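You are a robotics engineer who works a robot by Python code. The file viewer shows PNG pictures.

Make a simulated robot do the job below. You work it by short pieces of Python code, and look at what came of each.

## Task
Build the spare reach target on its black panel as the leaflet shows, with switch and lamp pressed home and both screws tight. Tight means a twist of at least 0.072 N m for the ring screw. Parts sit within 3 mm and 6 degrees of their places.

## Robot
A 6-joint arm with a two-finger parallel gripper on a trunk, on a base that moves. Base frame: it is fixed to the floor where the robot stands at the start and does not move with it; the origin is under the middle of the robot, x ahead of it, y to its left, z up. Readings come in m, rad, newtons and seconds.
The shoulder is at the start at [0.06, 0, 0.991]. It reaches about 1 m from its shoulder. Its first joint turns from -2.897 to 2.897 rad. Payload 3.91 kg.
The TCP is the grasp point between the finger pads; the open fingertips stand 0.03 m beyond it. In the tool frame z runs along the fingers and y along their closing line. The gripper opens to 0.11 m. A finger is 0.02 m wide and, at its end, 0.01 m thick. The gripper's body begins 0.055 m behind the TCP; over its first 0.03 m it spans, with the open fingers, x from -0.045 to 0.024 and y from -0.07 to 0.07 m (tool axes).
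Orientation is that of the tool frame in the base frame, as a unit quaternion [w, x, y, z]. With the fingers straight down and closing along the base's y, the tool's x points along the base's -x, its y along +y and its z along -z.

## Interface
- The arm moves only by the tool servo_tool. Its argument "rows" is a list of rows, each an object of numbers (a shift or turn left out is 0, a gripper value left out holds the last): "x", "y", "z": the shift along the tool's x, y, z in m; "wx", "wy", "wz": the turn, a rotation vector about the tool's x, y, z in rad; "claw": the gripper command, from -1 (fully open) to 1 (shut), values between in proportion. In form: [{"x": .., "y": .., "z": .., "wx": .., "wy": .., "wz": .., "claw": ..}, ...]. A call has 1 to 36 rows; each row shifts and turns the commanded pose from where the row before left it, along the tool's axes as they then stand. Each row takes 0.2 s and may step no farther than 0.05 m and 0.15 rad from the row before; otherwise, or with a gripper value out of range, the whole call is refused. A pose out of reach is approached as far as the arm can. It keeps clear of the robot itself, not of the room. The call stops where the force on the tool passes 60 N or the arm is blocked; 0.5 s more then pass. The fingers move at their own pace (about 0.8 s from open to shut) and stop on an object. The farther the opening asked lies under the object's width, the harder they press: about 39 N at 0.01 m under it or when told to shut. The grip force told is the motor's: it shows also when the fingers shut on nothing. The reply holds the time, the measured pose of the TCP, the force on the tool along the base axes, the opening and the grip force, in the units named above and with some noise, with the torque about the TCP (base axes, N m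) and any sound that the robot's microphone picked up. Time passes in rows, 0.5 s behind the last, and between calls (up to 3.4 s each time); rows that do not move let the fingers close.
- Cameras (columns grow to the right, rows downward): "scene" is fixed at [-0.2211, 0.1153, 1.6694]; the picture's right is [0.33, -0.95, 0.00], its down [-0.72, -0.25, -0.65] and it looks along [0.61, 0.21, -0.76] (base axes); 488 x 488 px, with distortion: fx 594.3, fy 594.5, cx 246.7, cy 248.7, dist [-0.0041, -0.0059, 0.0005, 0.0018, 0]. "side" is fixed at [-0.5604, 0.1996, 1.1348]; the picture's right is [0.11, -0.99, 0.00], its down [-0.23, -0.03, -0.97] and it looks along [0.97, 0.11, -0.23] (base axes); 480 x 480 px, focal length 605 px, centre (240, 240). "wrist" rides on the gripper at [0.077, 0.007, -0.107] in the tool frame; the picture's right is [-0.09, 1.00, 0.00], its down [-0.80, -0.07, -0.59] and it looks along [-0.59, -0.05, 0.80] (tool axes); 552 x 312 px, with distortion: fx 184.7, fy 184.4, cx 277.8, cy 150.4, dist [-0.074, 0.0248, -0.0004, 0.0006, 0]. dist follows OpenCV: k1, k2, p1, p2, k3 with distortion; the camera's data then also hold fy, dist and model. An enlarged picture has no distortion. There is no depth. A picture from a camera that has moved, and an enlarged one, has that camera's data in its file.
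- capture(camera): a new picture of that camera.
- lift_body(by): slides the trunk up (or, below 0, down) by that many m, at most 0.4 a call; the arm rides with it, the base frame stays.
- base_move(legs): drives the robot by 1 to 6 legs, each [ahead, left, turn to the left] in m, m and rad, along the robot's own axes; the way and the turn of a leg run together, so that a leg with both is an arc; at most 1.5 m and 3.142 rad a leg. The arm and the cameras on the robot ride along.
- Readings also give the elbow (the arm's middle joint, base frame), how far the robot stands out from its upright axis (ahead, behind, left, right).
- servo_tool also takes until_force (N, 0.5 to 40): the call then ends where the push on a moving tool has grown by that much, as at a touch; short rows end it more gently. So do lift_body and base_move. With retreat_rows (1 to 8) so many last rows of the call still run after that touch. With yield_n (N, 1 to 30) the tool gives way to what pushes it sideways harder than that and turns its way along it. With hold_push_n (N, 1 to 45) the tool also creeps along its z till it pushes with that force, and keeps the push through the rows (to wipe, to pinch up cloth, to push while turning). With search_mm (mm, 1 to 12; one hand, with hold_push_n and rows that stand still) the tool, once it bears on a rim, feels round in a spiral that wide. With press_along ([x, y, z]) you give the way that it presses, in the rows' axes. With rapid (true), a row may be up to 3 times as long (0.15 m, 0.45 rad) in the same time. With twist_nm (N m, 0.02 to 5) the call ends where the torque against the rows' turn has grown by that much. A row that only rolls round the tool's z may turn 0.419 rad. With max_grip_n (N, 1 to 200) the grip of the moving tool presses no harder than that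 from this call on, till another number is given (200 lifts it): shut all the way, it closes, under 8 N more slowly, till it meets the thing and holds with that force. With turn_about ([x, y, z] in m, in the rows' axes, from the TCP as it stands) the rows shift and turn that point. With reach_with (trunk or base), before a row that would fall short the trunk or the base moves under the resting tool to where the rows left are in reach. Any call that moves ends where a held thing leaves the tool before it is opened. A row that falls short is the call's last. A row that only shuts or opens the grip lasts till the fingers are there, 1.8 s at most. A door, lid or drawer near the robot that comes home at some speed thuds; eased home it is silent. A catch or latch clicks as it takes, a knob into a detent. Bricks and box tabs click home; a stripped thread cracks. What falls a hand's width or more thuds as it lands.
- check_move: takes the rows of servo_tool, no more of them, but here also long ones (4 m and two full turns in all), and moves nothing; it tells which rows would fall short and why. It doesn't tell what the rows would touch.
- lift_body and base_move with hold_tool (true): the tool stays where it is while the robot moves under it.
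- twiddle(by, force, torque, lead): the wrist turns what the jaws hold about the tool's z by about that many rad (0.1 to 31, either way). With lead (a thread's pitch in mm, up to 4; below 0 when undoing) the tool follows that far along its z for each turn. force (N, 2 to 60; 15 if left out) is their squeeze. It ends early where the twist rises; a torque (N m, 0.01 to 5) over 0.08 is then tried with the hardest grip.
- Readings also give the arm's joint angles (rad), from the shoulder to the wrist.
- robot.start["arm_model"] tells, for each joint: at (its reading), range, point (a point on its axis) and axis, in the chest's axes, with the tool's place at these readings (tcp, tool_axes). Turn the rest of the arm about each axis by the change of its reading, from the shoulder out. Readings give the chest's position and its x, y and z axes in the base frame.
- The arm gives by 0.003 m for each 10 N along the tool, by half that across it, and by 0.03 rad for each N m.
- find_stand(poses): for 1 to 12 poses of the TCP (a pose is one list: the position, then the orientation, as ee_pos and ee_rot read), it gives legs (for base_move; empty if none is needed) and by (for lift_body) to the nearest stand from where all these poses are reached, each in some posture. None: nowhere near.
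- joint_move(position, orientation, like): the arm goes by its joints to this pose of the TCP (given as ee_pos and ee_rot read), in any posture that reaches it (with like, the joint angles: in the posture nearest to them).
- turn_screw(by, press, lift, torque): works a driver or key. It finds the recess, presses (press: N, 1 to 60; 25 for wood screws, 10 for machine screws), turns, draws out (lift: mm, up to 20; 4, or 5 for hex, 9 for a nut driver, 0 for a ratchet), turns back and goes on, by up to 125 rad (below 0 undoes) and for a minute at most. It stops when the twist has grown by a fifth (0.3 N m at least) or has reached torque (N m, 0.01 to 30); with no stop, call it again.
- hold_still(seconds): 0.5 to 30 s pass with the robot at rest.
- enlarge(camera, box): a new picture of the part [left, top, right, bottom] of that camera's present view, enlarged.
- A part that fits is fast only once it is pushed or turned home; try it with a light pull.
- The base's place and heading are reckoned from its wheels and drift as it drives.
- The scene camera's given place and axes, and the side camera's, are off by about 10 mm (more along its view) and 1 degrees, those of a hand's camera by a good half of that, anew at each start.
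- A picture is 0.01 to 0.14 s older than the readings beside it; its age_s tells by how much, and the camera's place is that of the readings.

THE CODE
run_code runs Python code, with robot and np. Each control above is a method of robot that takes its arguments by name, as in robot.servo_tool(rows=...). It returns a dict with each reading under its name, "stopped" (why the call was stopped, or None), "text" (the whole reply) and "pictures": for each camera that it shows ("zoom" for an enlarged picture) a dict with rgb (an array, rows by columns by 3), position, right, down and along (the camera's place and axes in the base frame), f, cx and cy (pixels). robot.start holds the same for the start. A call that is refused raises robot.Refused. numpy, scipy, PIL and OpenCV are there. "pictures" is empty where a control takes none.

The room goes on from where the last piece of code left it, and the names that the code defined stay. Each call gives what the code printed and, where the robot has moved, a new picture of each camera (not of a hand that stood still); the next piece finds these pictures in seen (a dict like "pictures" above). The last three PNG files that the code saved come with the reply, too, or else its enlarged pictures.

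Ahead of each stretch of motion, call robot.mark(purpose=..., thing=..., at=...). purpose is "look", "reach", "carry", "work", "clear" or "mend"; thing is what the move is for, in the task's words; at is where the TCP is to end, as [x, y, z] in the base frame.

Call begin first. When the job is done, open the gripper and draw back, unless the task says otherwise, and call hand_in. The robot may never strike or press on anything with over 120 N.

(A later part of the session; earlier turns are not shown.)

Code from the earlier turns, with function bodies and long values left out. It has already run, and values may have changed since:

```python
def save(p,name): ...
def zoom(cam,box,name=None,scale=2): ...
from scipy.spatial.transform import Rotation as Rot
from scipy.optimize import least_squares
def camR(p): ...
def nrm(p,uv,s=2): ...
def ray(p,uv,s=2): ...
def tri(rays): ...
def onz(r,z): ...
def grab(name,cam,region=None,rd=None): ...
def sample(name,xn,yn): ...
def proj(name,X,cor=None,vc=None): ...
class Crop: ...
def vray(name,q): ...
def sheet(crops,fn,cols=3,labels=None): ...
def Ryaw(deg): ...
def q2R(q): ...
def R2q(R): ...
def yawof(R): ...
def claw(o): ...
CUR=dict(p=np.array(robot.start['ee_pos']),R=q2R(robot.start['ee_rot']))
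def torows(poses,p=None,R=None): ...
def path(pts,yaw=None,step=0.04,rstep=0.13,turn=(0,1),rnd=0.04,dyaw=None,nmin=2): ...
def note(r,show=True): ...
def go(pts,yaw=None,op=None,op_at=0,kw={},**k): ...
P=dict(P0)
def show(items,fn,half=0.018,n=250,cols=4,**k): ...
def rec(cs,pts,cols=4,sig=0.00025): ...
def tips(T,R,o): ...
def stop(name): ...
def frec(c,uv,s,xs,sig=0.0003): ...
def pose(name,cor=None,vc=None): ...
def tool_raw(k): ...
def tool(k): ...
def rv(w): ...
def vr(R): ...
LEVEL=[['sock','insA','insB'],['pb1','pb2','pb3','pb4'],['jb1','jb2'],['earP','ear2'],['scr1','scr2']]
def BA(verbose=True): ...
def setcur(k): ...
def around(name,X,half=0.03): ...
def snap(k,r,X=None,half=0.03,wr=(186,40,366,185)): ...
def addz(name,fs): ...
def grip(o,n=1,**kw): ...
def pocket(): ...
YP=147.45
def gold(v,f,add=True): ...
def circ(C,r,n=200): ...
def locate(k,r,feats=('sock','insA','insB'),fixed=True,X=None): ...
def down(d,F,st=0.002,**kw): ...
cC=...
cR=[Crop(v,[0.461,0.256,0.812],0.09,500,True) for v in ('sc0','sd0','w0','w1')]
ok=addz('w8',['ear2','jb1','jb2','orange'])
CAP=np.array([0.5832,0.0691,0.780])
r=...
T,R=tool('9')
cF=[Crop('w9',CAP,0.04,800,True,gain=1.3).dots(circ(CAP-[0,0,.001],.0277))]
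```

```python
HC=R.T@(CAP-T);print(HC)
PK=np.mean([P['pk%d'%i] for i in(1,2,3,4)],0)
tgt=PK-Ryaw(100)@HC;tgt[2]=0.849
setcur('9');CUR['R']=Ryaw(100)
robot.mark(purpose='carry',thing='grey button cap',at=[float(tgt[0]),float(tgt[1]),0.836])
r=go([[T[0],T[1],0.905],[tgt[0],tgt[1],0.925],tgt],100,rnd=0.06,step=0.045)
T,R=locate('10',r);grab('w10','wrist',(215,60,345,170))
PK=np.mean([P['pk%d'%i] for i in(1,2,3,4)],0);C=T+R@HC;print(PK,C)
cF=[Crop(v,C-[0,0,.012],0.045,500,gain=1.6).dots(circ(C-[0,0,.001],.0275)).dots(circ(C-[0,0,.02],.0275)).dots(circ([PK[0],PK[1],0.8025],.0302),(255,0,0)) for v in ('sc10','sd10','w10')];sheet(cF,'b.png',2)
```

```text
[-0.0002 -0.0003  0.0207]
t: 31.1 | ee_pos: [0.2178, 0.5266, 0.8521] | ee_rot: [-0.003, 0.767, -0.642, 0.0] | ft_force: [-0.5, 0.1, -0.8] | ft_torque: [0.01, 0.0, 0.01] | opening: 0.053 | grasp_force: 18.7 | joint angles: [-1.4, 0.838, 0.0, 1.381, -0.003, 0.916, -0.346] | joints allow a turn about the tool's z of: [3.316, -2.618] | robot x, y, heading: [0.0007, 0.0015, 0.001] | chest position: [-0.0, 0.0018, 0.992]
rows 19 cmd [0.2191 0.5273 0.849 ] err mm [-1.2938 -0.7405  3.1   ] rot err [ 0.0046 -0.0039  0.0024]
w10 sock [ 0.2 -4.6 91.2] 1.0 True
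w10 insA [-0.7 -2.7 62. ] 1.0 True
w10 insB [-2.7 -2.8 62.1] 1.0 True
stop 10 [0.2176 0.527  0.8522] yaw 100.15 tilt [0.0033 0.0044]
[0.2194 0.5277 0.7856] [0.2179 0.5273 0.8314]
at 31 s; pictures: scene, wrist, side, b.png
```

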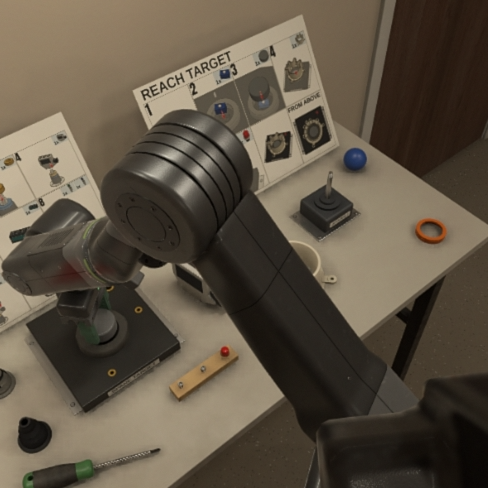

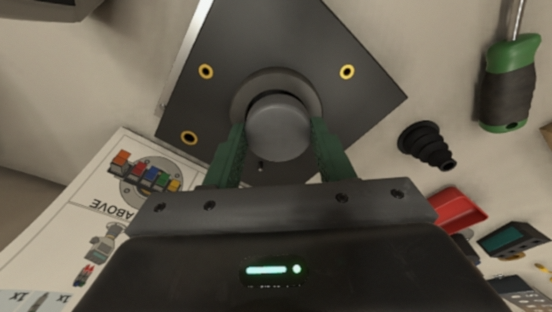

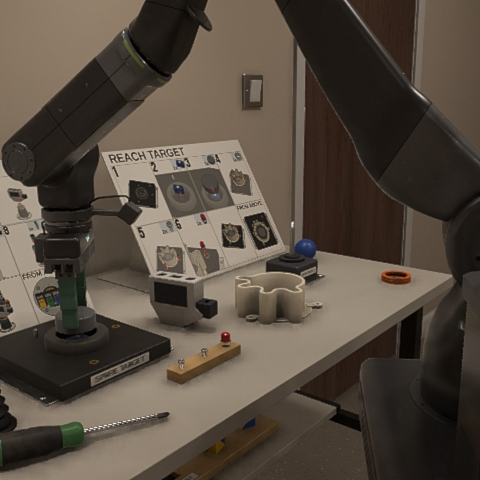

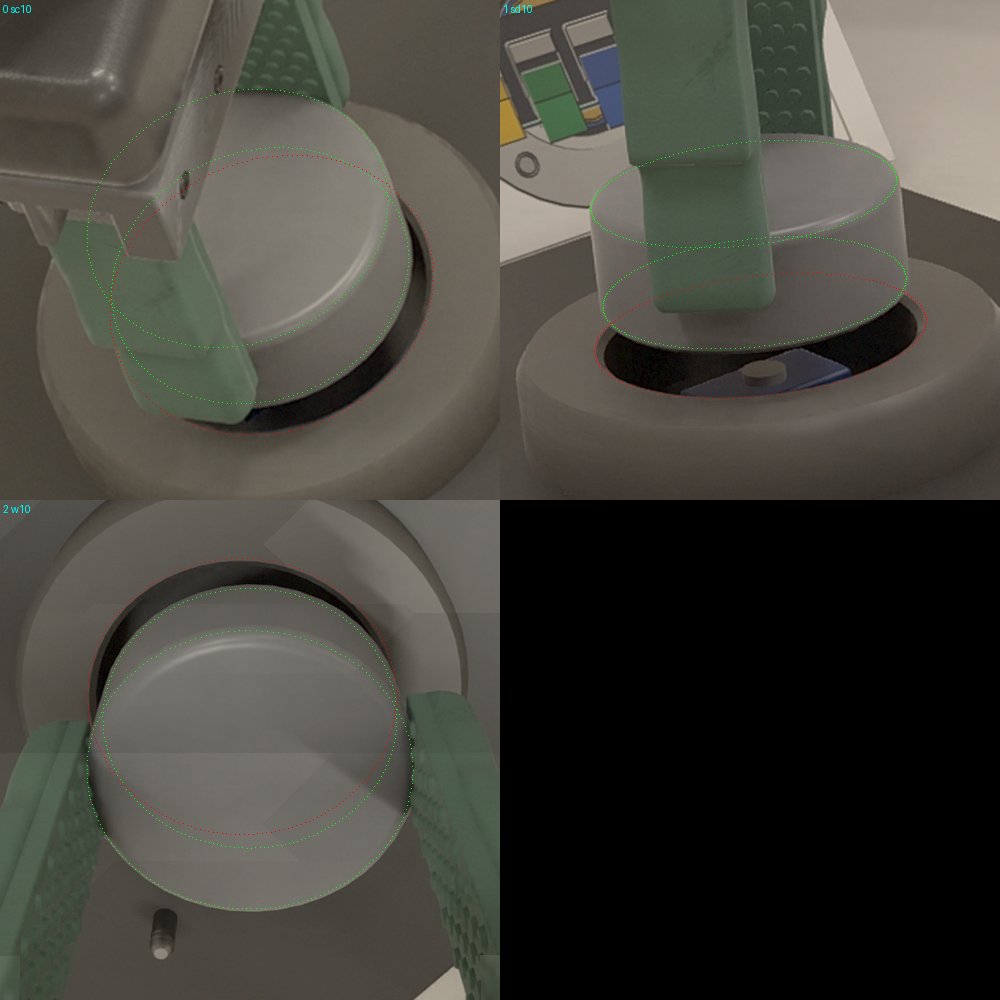

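```python
setcur('10');CUR['R']=Ryaw(100.15)
d=PK-C;tgt=T+[d[0],d[1],0]
r=go([[tgt[0],tgt[1],0.846],[tgt[0],tgt[1],0.830]],100.15,step=0.0025,kw=dict(until_force=2.5))
print(r['stopped'])
T,R=locate('11',r);grab('w11','wrist',(215,60,345,170));C=T+R@HC;print(PK,C)
cF=[Crop(v,C-[0,0,.012],0.045,500,gain=1.6).dots(circ(C-[0,0,.001],.0275)).dots(circ([PK[0],PK[1],0.8025],.0302),(255,0,0)) for v in ('sc11','sd11','w11')];sheet(cF,'b.png',2)
```

```text
t: 33.4 | ee_pos: [0.2205, 0.5282, 0.8372] | ee_rot: [-0.002, 0.767, -0.642, 0.0] | ft_force: [-1.4, 0.9, 0.1] | ft_torque: [0.0, 0.03, 0.03] | opening: 0.053 | grasp_force: 18.9 | joint angles: [-1.395, 0.864, 0.0, 1.382, -0.003, 0.888, -0.353] | joints allow a turn about the tool's z of: [3.316, -2.618] | robot x, y, heading: [0.0007, 0.0015, 0.001] | chest position: [-0.0, 0.0019, 0.9919] | stopped in row 9: the force on the tool changed by as much as was asked; the commanded pose now lies on the row's line, as far along as the tool got
rows 11 cmd [0.2191 0.5274 0.83  ] err mm [1.45   0.8049 7.2   ] rot err [ 0.0031 -0.0026 -0.0002]
stopped in row 9: the force on the tool changed by as much as was asked; the commanded pose now lies on the row's line, as far along as the tool got
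w11 sock [  6.5 -14.1  91.3] 1.0 True
w11 insA [  5.6 -11.2  62. ] 1.0 True
w11 insB [  5.9 -10.8  61.9] 1.0 True
stop 11 [0.2203 0.5277 0.8372] yaw 100.13 tilt [0.0031 0.0047]
[0.2194 0.5277 0.7856] [0.2206 0.528  0.8165]
at 33 s; pictures: scene, wrist, side, b.png
```

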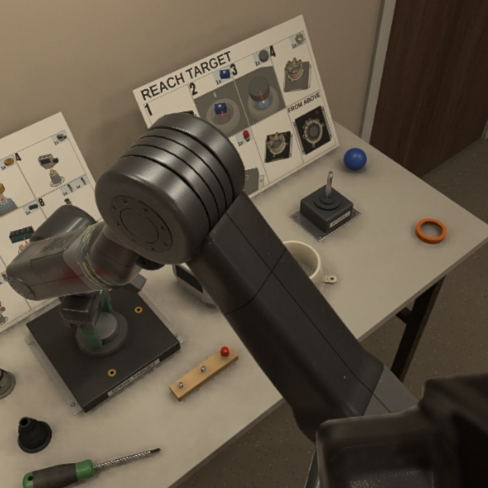

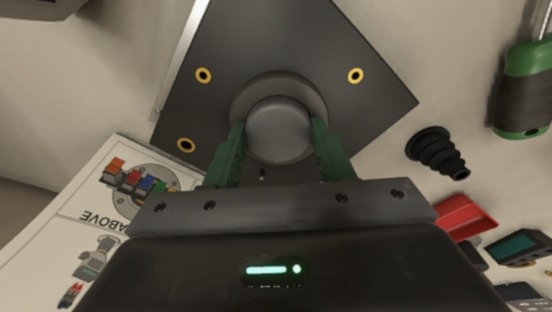

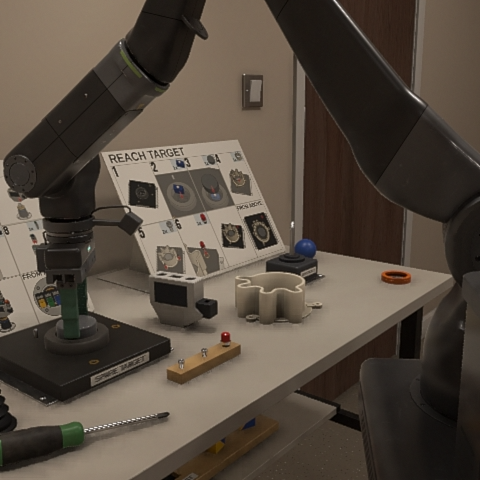

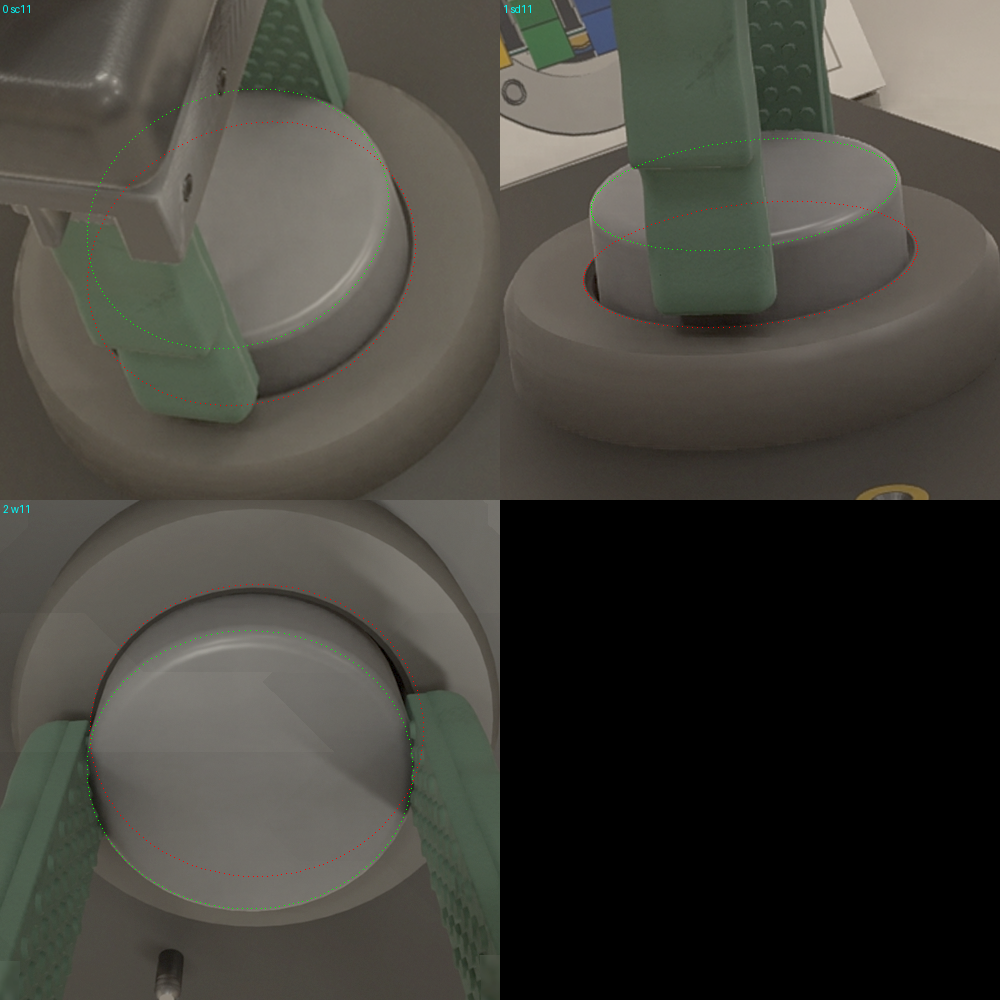

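```python
from scipy.ndimage import map_coordinates,gaussian_filter
def rimfit(v,C,a0,a1,r0=0.048,w=0.0045):
    c=Crop(v,C,0.06,1200,True);g=gaussian_filter(c.raw.astype(float).mean(-1),2);pts=[]
    for a in np.radians(np.arange(a0,a1,2.)):
        rr=np.arange((r0-w-.003)*1e4,(r0+w+.003)*1e4);pr=map_coordinates(g,[600-rr*np.sin(a)-.5,600+rr*np.cos(a)-.5],order=1)
        d=np.gradient(pr);best=None
        for wd in range(38,54):
            s=d[:-wd]-d[wd:];i=s.argmax()
            if best is None or s[i]>best[0]: best=(s[i],rr[i]+wd/2,wd)
        pts.append([best[1]*np.cos(a),best[1]*np.sin(a),best[2]])
    pts=np.array(pts)*1e-4
    s=least_squares(lambda x:(np.linalg.norm(pts[:,:2]-x[:2],axis=1)-x[2])*1e4,[0,0,r0],loss='cauchy',x_scale=1e-3)
    X=np.array(C)+[s.x[0],s.x[1],0];print(v,X,'r',round(s.x[2],4),'w',np.median(pts[:,2]),'res',np.median(abs(s.fun)).round(2));return proj(v,X)
C=[0.4575,0.2535,0.8135]
qs={v:rimfit(v,C,a0,55) for v,a0 in (('sc0',-115),('w0',-115),('w1',-115),('sd0',-115))}
print(tri([vray(v,q) for v,q in qs.items()]))
RC=tri([vray(v,q) for v,q in qs.items()])[0]
def pol(X,C): d=X-C;return round(np.hypot(d[0],d[1]),4),round(np.degrees(np.arctan2(d[1],d[0])),2)
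print('ring',pol(P['earP'],RC),pol(P['ear2'],RC),pol(P['ear2'],P['earP']))
print('panel',pol(P['pin'],PK),pol(P['insB'],PK),pol(P['insA'],PK),pol(P['insB'],P['pin']))
sheet([Crop('w1',P['earP'],0.012,480,True),Crop('w1',P['ear2'],0.012,480,True),Crop('w5',P['insA'],0.012,480,True,gain=1.8),Crop('w10',P['pin']-[0,0,.005],0.012,480,gain=1.8)],'a.png',2)
```

```text
sc0 [0.4569 0.2546 0.8135] r 0.0481 w 0.0047 res 0.33
w0 [0.4564 0.2549 0.8135] r 0.0481 w 0.0049 res 0.36
w1 [0.4574 0.2548 0.8135] r 0.0483 w 0.0048000000000000004 res 0.58
sd0 [0.4581 0.255  0.8135] r 0.0488 w 0.0053 res 1.97
(array([0.4564, 0.2546, 0.8141]), [np.float64(0.0001404662301812033), np.float64(0.00016760600171139228), np.float64(0.0001509637255248722), np.float64(0.000266087666950444)])
ring (np.float64(0.0702), np.float64(146.27)) (np.float64(0.0762), np.float64(-75.23)) (np.float64(0.1369), np.float64(-55.37))
panel (np.float64(0.0704), np.float64(78.88)) (np.float64(0.0758), np.float64(-142.5)) (np.float64(0.0762), np.float64(-27.24)) (np.float64(0.1367), np.float64(-122.61))
at 33 s; pictures: a.png
```

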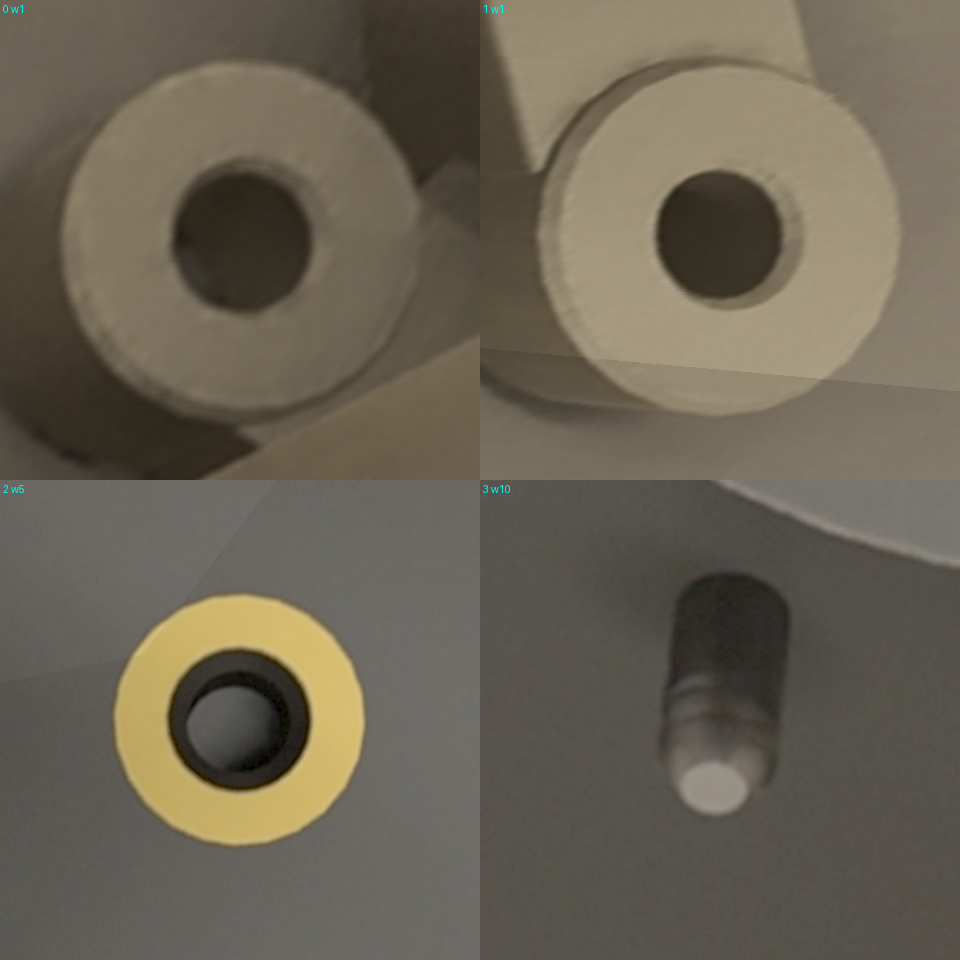

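```python
setcur('11');CUR['R']=tool('11')[1].copy()
robot.mark(purpose='clear',thing='grey button cap',at=[0.2203,0.5277,0.87])
r=grip(0.064)
AZ=36.2;G=RC+0.0476*np.array([np.cos(np.radians(AZ)),np.sin(np.radians(AZ)),0]);G[2]=0.8245
robot.mark(purpose='reach',thing='ring',at=[float(a) for a in G])
r=go([[0.2203,0.5277,0.905],[G[0],G[1],0.905],[G[0],G[1],0.856]],AZ+90,op=0.028,op_at=4,turn=(.12,.85),rnd=0.05,step=0.045)
grab('w12','wrist',(186,10,420,185),r)
ok=addz('w12',['ear2','earP','jb1','jb2']);print(ok)
P['ear3']=np.r_[RC[:2]+0.0762*np.array([np.cos(np.radians(40.05)),np.sin(np.radians(40.05))]),P['ear2'][2]]
cA=show([('w12',f) for f in ok+['ear3']],'a.png',half=0.012,gain=1.2,plane=True)
T,R=tool('12');print(T)
cF=[Crop('w12',RC,0.09,900,True,gain=1.2).dots(circ(RC,.0481)).cross([G[0],G[1],RC[2]])];sheet(cF,'b.png',2)
```

```text
t: 34.2 | ee_pos: [0.2217, 0.5266, 0.836] | ee_rot: [-0.002, 0.767, -0.642, 0.0] | ft_force: [-0.3, -0.7, -0.1] | mean force: [-0.31, 0.09, 0.03] | ft_torque: [0.01, -0.03, 0.02] | opening: 0.0641 | grasp_force: 0.0 | joint angles: [-1.393, 0.866, 0.0, 1.382, -0.002, 0.89, -0.353] | joints allow a turn about the tool's z of: [3.316, -2.618] | robot x, y, heading: [0.0007, 0.0015, 0.001] | chest position: [-0.0, 0.0018, 0.992]
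t: 37.9 | ee_pos: [0.494, 0.2835, 0.8537] | ee_rot: [0.001, 0.892, -0.452, -0.003] | ft_force: [0.3, 0.8, -1.2] | ft_torque: [0.01, 0.0, -0.01] | opening: 0.028 | grasp_force: 0.0 | joint angles: [-0.702, 0.787, 0.0, 1.478, 0.007, 0.88, -1.508] | joints allow a turn about the tool's z of: [4.363, -1.396] | robot x, y, heading: [0.0007, 0.0015, 0.001] | chest position: [0.0003, 0.0022, 0.9908]
rows 13 cmd [0.4948 0.2827 0.856 ] err mm [-0.8371  0.7799 -2.3   ] rot err [0.0009 0.0063 0.001 ]
['ear2', 'earP', 'jb1', 'jb2']
[0.4944 0.2833 0.8544]
at 38 s; pictures: scene, wrist, side, a.png, b.png
```

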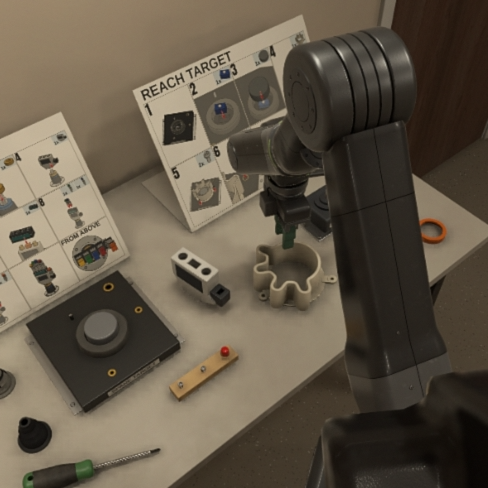

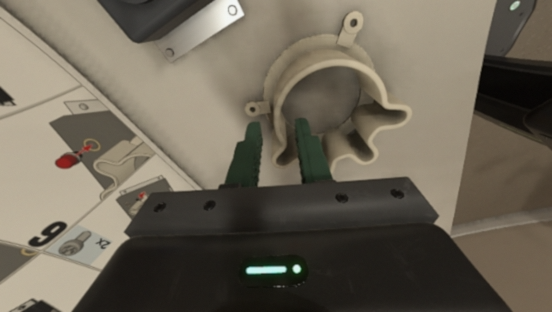

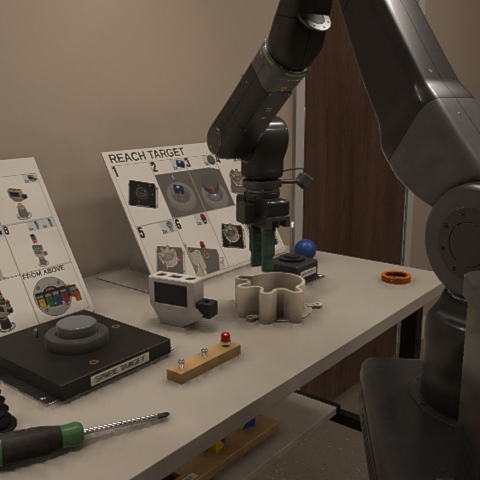

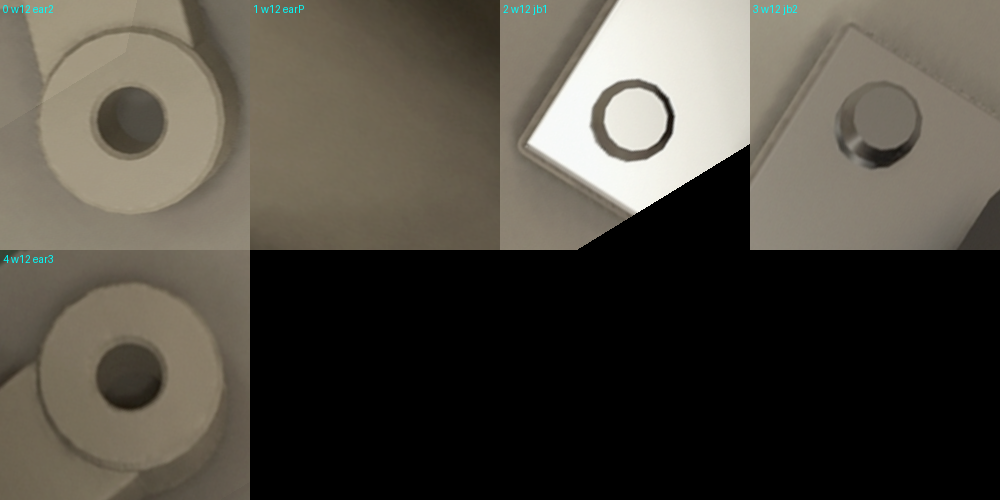

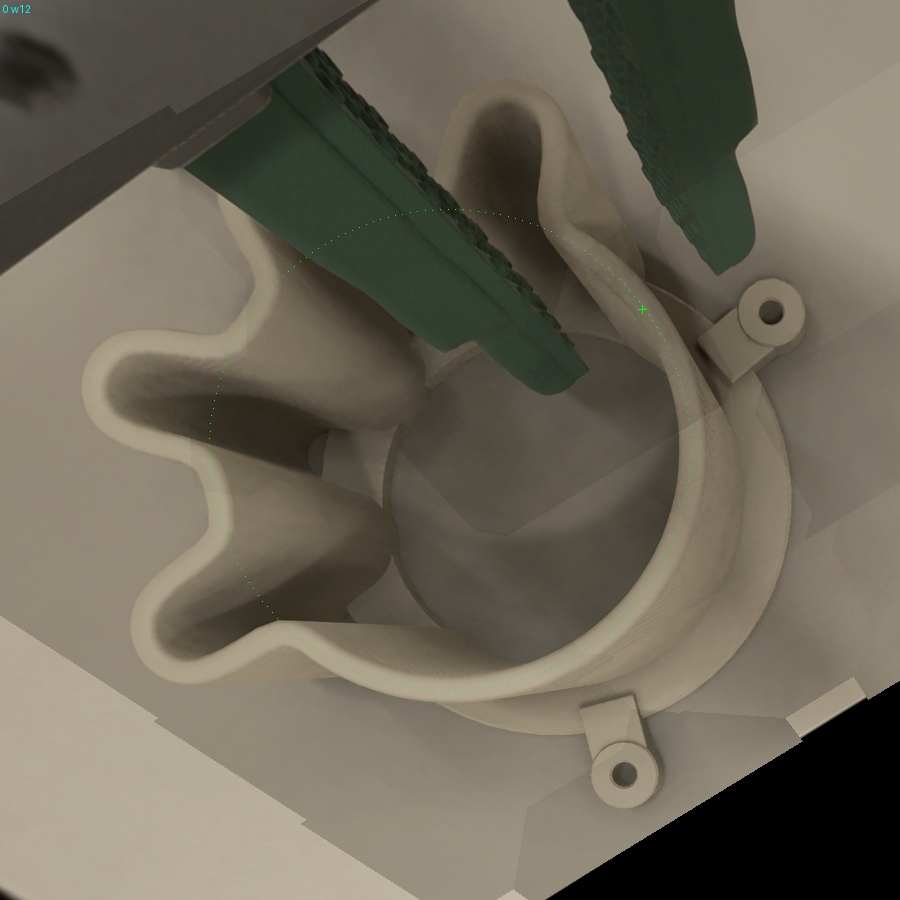

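```python
rec(cA,{0:(129,123,.6),2:(636,119,.6),3:(884.5,118,.6),4:(131.5,372,.6)});LEVEL[3].append('ear3');BA(False)
setcur('12')
r=go([G],AZ+90,step=0.008,kw=dict(until_force=5))
if not r['stopped']: r=grip(0,max_grip_n=32)
grab('w13','wrist',(186,0,420,185),r)
ok=addz('w13',['jb1','jb2']);print(ok)
cA=show([('w13',f) for f in ok+['ear2','ear3']],'a.png',half=0.012,gain=1.2,plane=True)
T,R=tool('13');print(T)
cF=[Crop('w13',RC,0.09,900,True,gain=1.2).dots(circ(RC,.0481))];sheet(cF,'b.png',2)
```

```text
t: 39.7 | ee_pos: [0.4953, 0.2816, 0.8249] | ee_rot: [-0.001, 0.89, -0.455, 0.0] | ft_force: [-0.3, -0.3, 0.1] | ft_torque: [-0.01, 0.01, 0.01] | opening: 0.028 | grasp_force: 0.1 | joint angles: [-0.698, 0.838, 0.0, 1.492, 0.003, 0.808, -1.499] | joints allow a turn about the tool's z of: [4.363, -1.396] | robot x, y, heading: [0.0007, 0.0015, 0.001] | chest position: [0.0004, 0.0023, 0.9908]
rows 6 cmd [0.4948 0.2827 0.8245] err mm [ 0.4629 -1.1201  0.4   ] rot err [ 0.0018 -0.0009 -0.0062]
t: 40.8 | ee_pos: [0.4951, 0.2819, 0.825] | ee_rot: [-0.001, 0.891, -0.455, 0.001] | ft_force: [0.6, 0.6, 0.3] | mean force: [-0.37, 0.28, 0.34] | ft_torque: [0.0, 0.03, -0.01] | opening: 0.0054 | grasp_force: 37.7 | joint angles: [-0.702, 0.838, 0.0, 1.494, -0.003, 0.806, -1.492] | joints allow a turn about the tool's z of: [4.363, -1.396] | robot x, y, heading: [0.0007, 0.0015, 0.001] | chest position: [0.0004, 0.0023, 0.9908]
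['jb1', 'jb2']
[0.4953 0.282  0.8247]
at 41 s; pictures: scene, wrist, side, a.png, b.png
```

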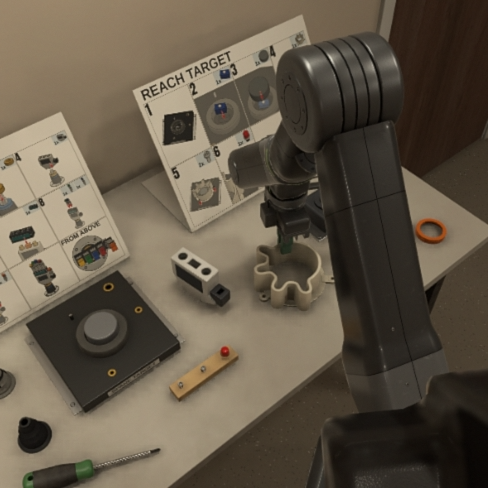

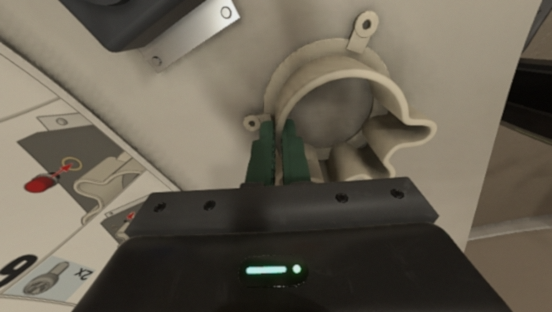

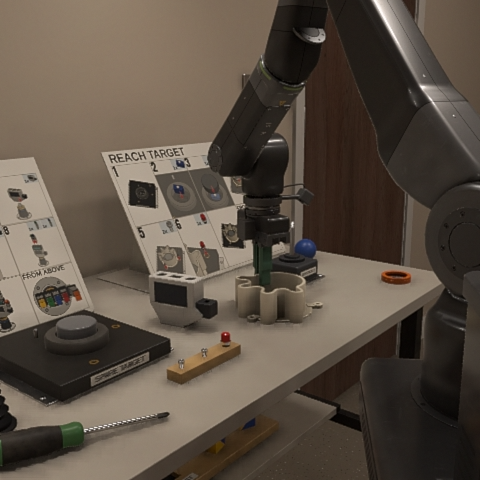

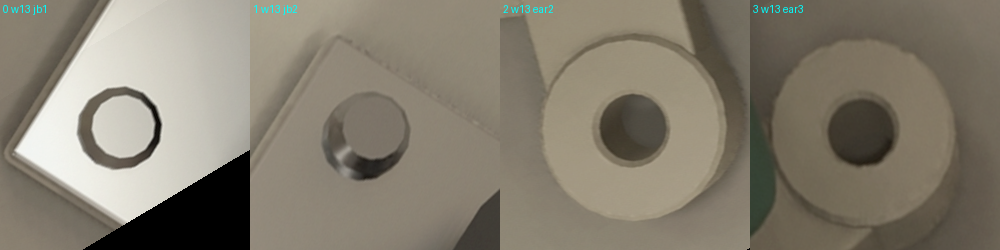

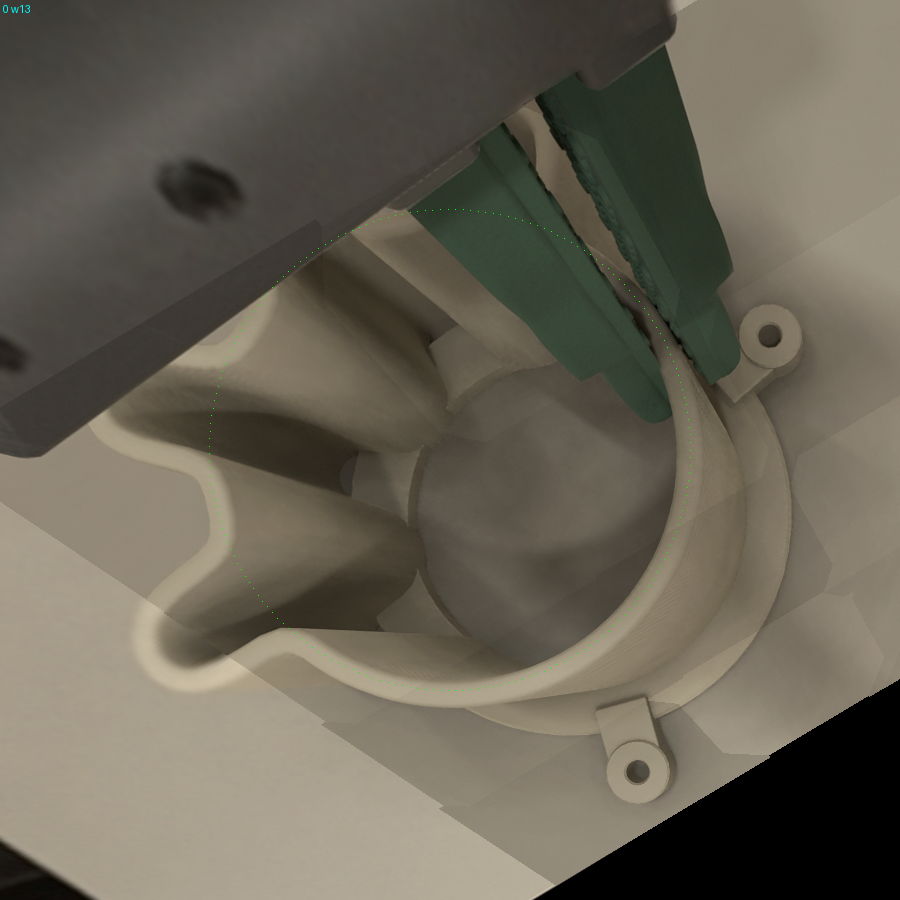

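```python
rec(cA,{0:(123,126.5,.6),1:(374,127,.6)});BA(False)
T,R=tool('13');zt=P['ear2'][2]
eB=onz(cA[2].ray((131,130.5)),zt);eA=onz(cA[3].ray((113,128.5)),zt);print(eA,eB,np.linalg.norm(eA-eB),np.linalg.norm(P['insA']-P['insB']))
HA,HBe=R.T@(eA-T),R.T@(eB-T);HN=R.T@[0,0,1]
def ang(d): return np.degrees(np.arctan2(d[1],d[0]))
dy=ang(P['insA']-P['insB'])-ang(eA-eB);YR=yawof(R)+dy
Rn=Rot.from_euler('z',dy,degrees=True).as_matrix()@R
tgt=(P['insA']+P['insB'])/2-Rn@(HA+HBe)/2;print(dy,YR,tgt);tgt[2]=0.876
setcur('13');CUR['R']=Ryaw(yawof(R))
robot.mark(purpose='carry',thing='ring',at=[float(tgt[0]),float(tgt[1]),0.850])
r=go([[T[0],T[1],0.945],[tgt[0],tgt[1],0.945],tgt],YR,turn=(.18,.85),rnd=0.05,step=0.04)
T,R=locate('14',r,fixed=False);grab('w14','wrist',(186,0,450,185))
grab('sc14','scene',(50,270,170,390),r);grab('sd14','side',(0,255,150,375),r)
P['hA']=T+R@HA;P['hB']=T+R@HBe
cA=show([(v,f) for v in('w14','sd14','sc14') for f in ('hA','hB')],'a.png',half=0.012,gain=1.2,plane=True)
sheet([Crop(v,[0.22,0.527,0.815],0.09,700,gain=1.4) for v in('sd14','sc14')],'b.png',2)
print(P['hA']-P['insA'],P['hB']-P['insB'])
```

```text
[0.514  0.3034 0.7663] [0.4768 0.1806 0.7663] 0.12829862611399434 0.12834208706043093
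-68.05943127976687 57.76645432504425 [0.2602 0.5022 0.8441]
t: 45.0 | ee_pos: [0.2613, 0.501, 0.8753] | ee_rot: [0.003, -0.485, 0.874, -0.003] | ft_force: [0.4, -0.1, -1.2] | ft_torque: [-0.01, -0.04, 0.0] | opening: 0.0054 | grasp_force: 37.9 | joint angles: [-1.312, 0.785, 0.0, 1.403, -0.007, 0.951, 0.305] | joints allow a turn about the tool's z of: [2.618, -3.316] | robot x, y, heading: [0.0007, 0.0015, 0.001] | chest position: [0.0009, 0.001, 0.991]
rows 16 cmd [0.2602 0.5022 0.876 ] err mm [ 1.0527 -1.2493 -0.7   ] rot err [-0.0024 -0.0082  0.005 ]
w14 sock [ 67.6  45.  175.3] 0.16 False
w14 insA [ 5.  -1.  64.6] 0.22 False
w14 insB [-22.7 -35.7 108.7] 0.16 False
stop 14 [0.2613 0.5011 0.8747] yaw 58.0 tilt [ 0.0071 -0.0022]
[ 0.0014 -0.001   0.0307] [ 0.0015 -0.0015  0.03  ]
at 45 s; pictures: scene, wrist, side, a.png, b.png
```

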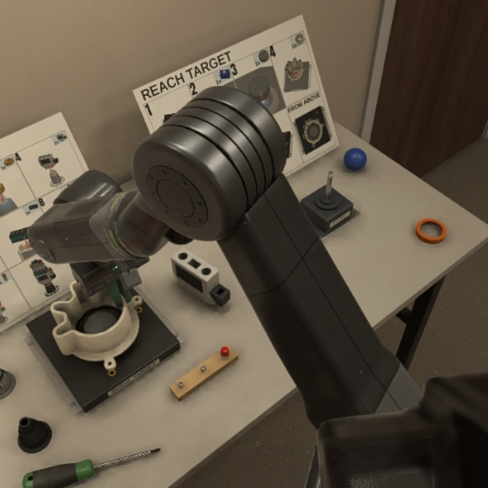

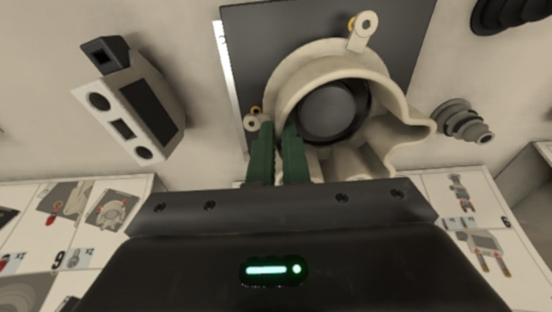

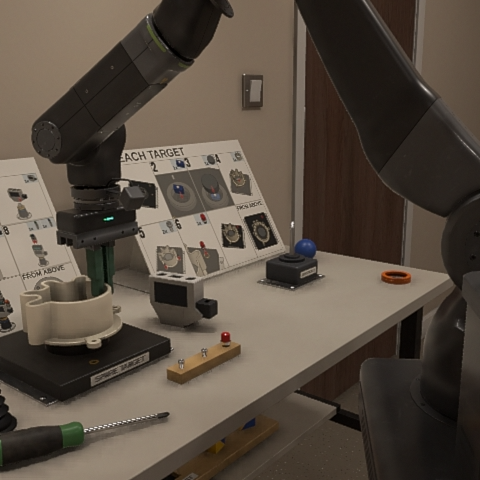

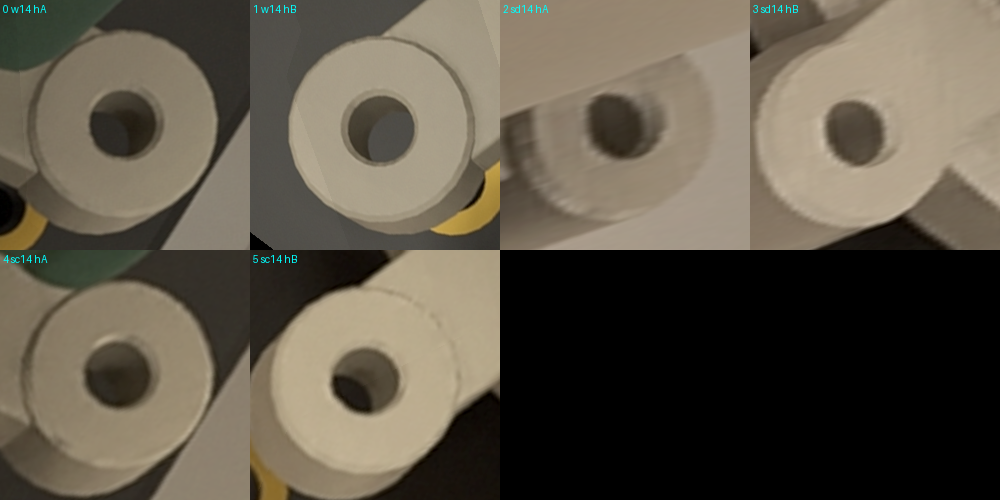

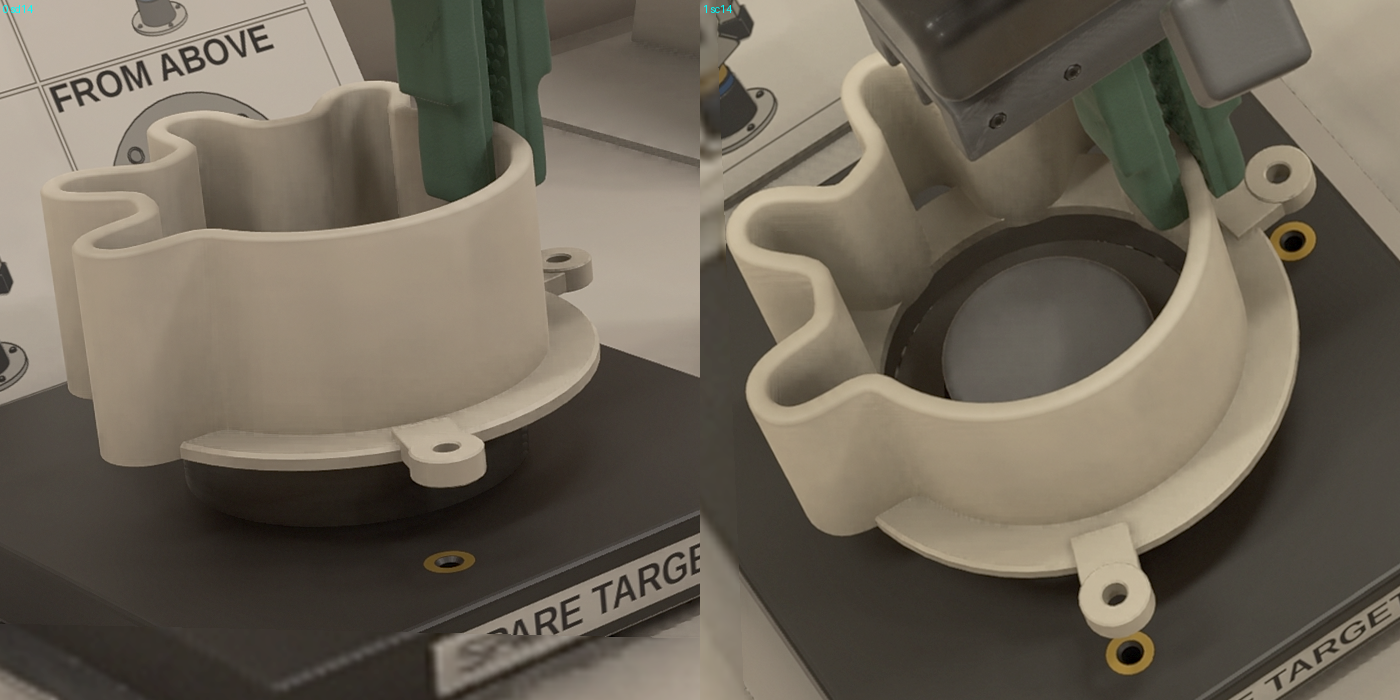

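```python
def tri_c(cs,pts,cols=4):
    return tri([cs[i].ray((u-(i%cols)*cs[i].n,v-(i//cols)*cs[i].n)) for i,(u,v) in pts.items()])
a,ea=tri_c(cA,{0:(126,123),2:(625,125),4:(122,373)});b,eb=tri_c(cA,{1:(378,128),3:(863,132),5:(368,379)});print(a,ea,b,eb)
print(a-P['insA'],b-P['insB'])
def ring_target(T,R,a,b,level=True):
    Ha,Hb=R.T@(a-T),R.T@(b-T);n=R@HN
    Rl=rv(np.cross(n,[0,0,1]))@R if level else R
    dy=ang(P['insA']-P['insB'])-ang(Rl@(Ha-Hb));Rn=Rot.from_euler('z',dy,degrees=True).as_matrix()@Rl
    t=(P['insA']+P['insB'])/2+[0,0,0.0063]-Rn@(Ha+Hb)/2;print('dyaw',dy,'normal',n,'shift',t-T);return t,Rn
t,Rn=ring_target(T,R,a,b)
def lin(T,R,T2,R2,n,xy=0.6):
    w=vr(R2@R.T);ps=[]
    for i in range(1,n+1):
        s=i/n;u=min(1,s/xy);ps.append((T+(T2-T)*[u,u,s],rv(w*u)@R))
    return torows(ps,T,R)
r=note(robot.servo_tool(rows=lin(T,R,t+[0,0,0.0145],Rn,4),until_force=3))
def ringlook(k,r):
    grab('w'+k,'wrist',(206,96,298,148),r);grab('w'+k,'wrist',(322,0,414,52))
    grab('sc'+k,'scene',(85,280,167,390),r);grab('sd'+k,'side',(66,298,146,378),r)
    T,R=tool(k);P['hA']=T+R@HA;P['hB']=T+R@HBe
    return T,R,show([(v+k,f) for v in('w','sd','sc') for f in ('hA','hB')],'a.png',half=0.012,gain=1.2,plane=True)
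T,R,cA=ringlook('15',r);print(P['hA']-P['insA'],P['hB']-P['insB'])
```

```text
[0.2883 0.492  0.8164] [np.float64(0.00016082360965396762), np.float64(0.00013971914199877763), np.float64(0.0002111774156233528)] [0.1606 0.48   0.815 ] [np.float64(0.00017318861355385373), np.float64(0.0001838038800416698), np.float64(0.00027957925744781314)]
[ 0.0013 -0.0009  0.0308] [ 0.0014 -0.0016  0.0294]
dyaw -0.3458325610404902 normal [-0.0055 -0.0005  1.    ] shift [-0.0009  0.001  -0.024 ]
t: 46.2 | ee_pos: [0.2587, 0.502, 0.8671] | ee_rot: [-0.001, -0.482, 0.876, 0.0] | ft_force: [0.1, 0.2, -1.7] | ft_torque: [-0.06, -0.04, 0.01] | opening: 0.0054 | grasp_force: 37.6 | joint angles: [-1.312, 0.799, 0.0, 1.405, 0.0, 0.935, 0.307] | joints allow a turn about the tool's z of: [2.618, -3.316] | robot x, y, heading: [0.0007, 0.0015, 0.001] | chest position: [0.0009, 0.001, 0.991]
[-0.0006  0.      0.0224] [-0.0006  0.0003  0.0224]
at 46 s; pictures: scene, wrist, side, a.png
```

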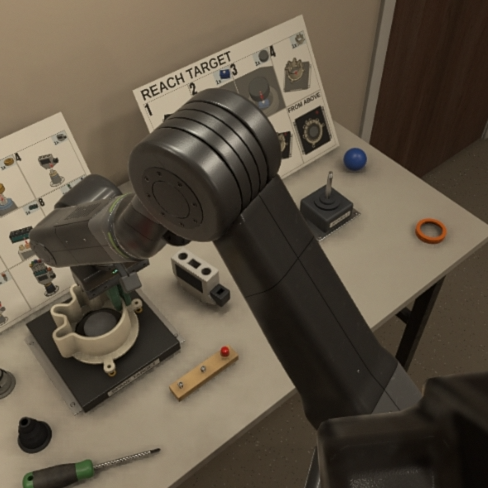

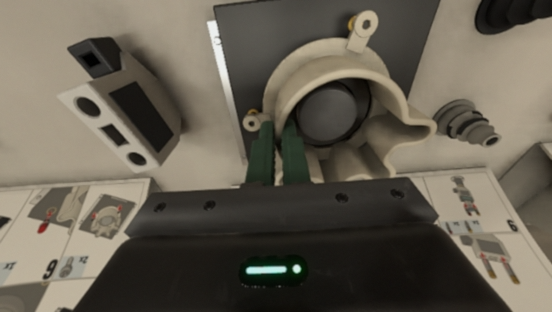

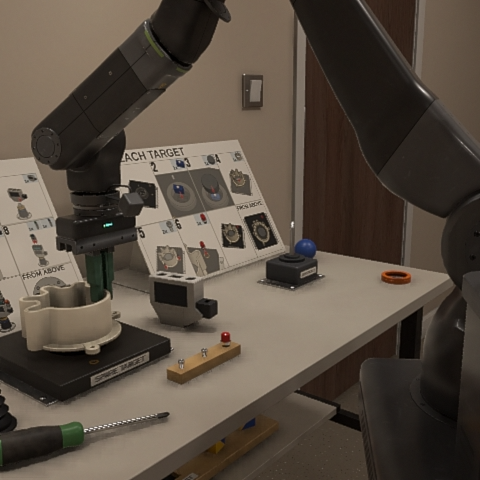

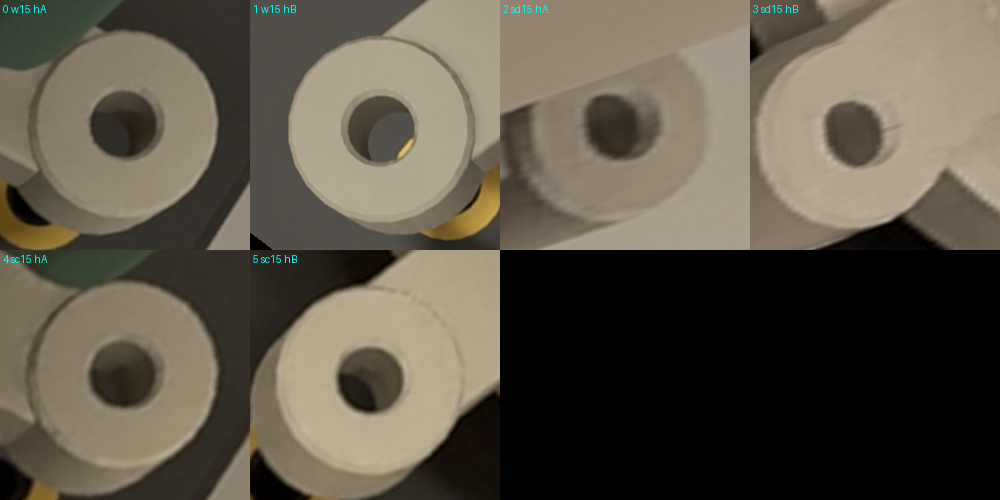

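```python
a,ea=tri_c(cA,{0:(126,123),2:(621,125),4:(126,373)});b,eb=tri_c(cA,{1:(378,128),3:(862,132),5:(373,378)});print(a-P['insA'],ea,b-P['insB'],eb)
t,Rn=ring_target(T,R,a,b,level=False)
d=(t-T)*[0.6,0.6,0]
rows=torows([(T+d+[0,0,-0.002*i],R) for i in range(1,11)],T,R)
r=note(robot.servo_tool(rows=rows,until_force=5))
T,R,cA=ringlook('16',r);print(P['hA']-P['insA'],P['hB']-P['insB'])
```

```text
[-0.0004  0.0003  0.0222] [np.float64(1.950369607686845e-05), np.float64(4.5398885871686826e-05), np.float64(3.4141075196705325e-05)] [-0.0005  0.0002  0.0218] [np.float64(2.9864435584558214e-05), np.float64(4.194351201144663e-05), np.float64(7.153870426853008e-05)]
dyaw -0.02370728533295363 normal [ 0.0001 -0.0029  1.    ] shift [ 0.0005 -0.0003 -0.0157]
t: 48.7 | ee_pos: [0.2594, 0.5023, 0.8532] | ee_rot: [-0.001, -0.482, 0.876, 0.0] | ft_force: [0.7, -1.3, -0.3] | ft_torque: [-0.08, 0.0, 0.05] | opening: 0.0054 | grasp_force: 36.9 | joint angles: [-1.312, 0.827, 0.0, 1.408, 0.0, 0.908, 0.305] | joints allow a turn about the tool's z of: [2.618, -3.316] | robot x, y, heading: [0.0007, 0.0015, 0.001] | chest position: [0.0008, 0.0007, 0.9909] | stopped in row 10: the force on the tool changed by as much as was asked; the commanded pose now lies on the row's line, as far along as the tool got
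[-0.001  -0.0003  0.0086] [-0.001   0.0002  0.009 ]
at 49 s; pictures: scene, wrist, side, a.png
```

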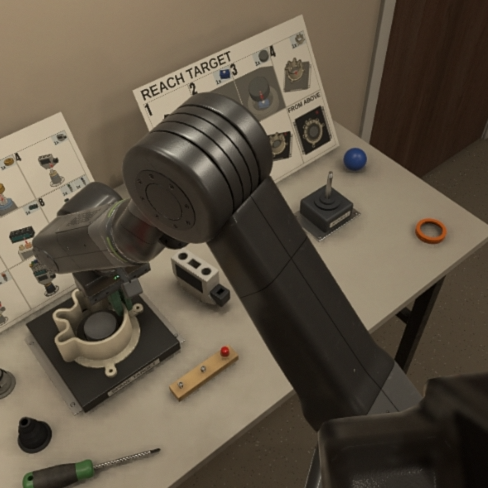

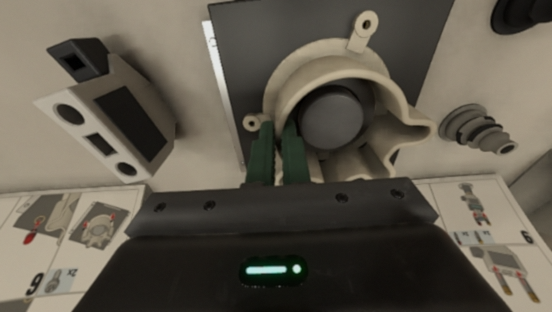

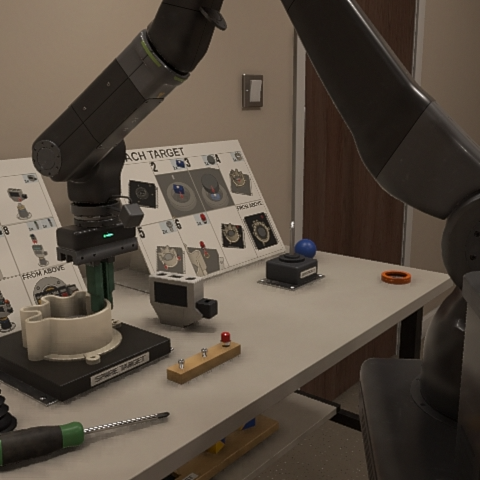

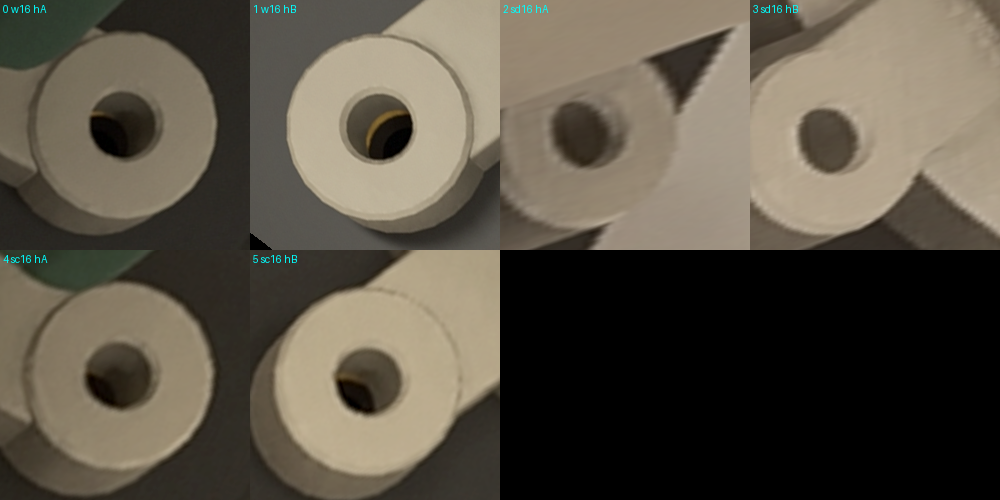

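```python
a,ea=tri_c(cA,{0:(126,124),2:(590,133),4:(122,374)});b,eb=tri_c(cA,{1:(377,126),3:(837,139),5:(371,380)});print(a-P['insA'],ea,b-P['insB'],eb)
a2,_=tri_c(cA,{2:(590,133),4:(122,374)});b2,_=tri_c(cA,{3:(837,139),5:(371,380)});print(a2-P['insA'],b2-P['insB'])
grab('sc16','scene',(45,270,127,370));grab('sd16','side',(0,280,150,380))
sheet([Crop(v,[0.22,0.527,0.805],0.09,700,gain=1.6) for v in('sd16','sc16')],'b.png',2)
sheet([Crop('sd16',[0.17,0.52,0.79],0.045,900,gain=1.8)],'a.png',2)
```

```text
[-0.0002  0.0004  0.007 ] [np.float64(0.00010501981585130017), np.float64(4.067211981556901e-05), np.float64(0.00013988256316353488)] [-0.001   0.0003  0.0075] [np.float64(0.0002559633406323924), np.float64(0.0002204519781351427), np.float64(0.00027802950530737857)]
[-0.0004  0.0004  0.007 ] [-0.0005  0.0005  0.007 ]
at 49 s; pictures: b.png, a.png
```

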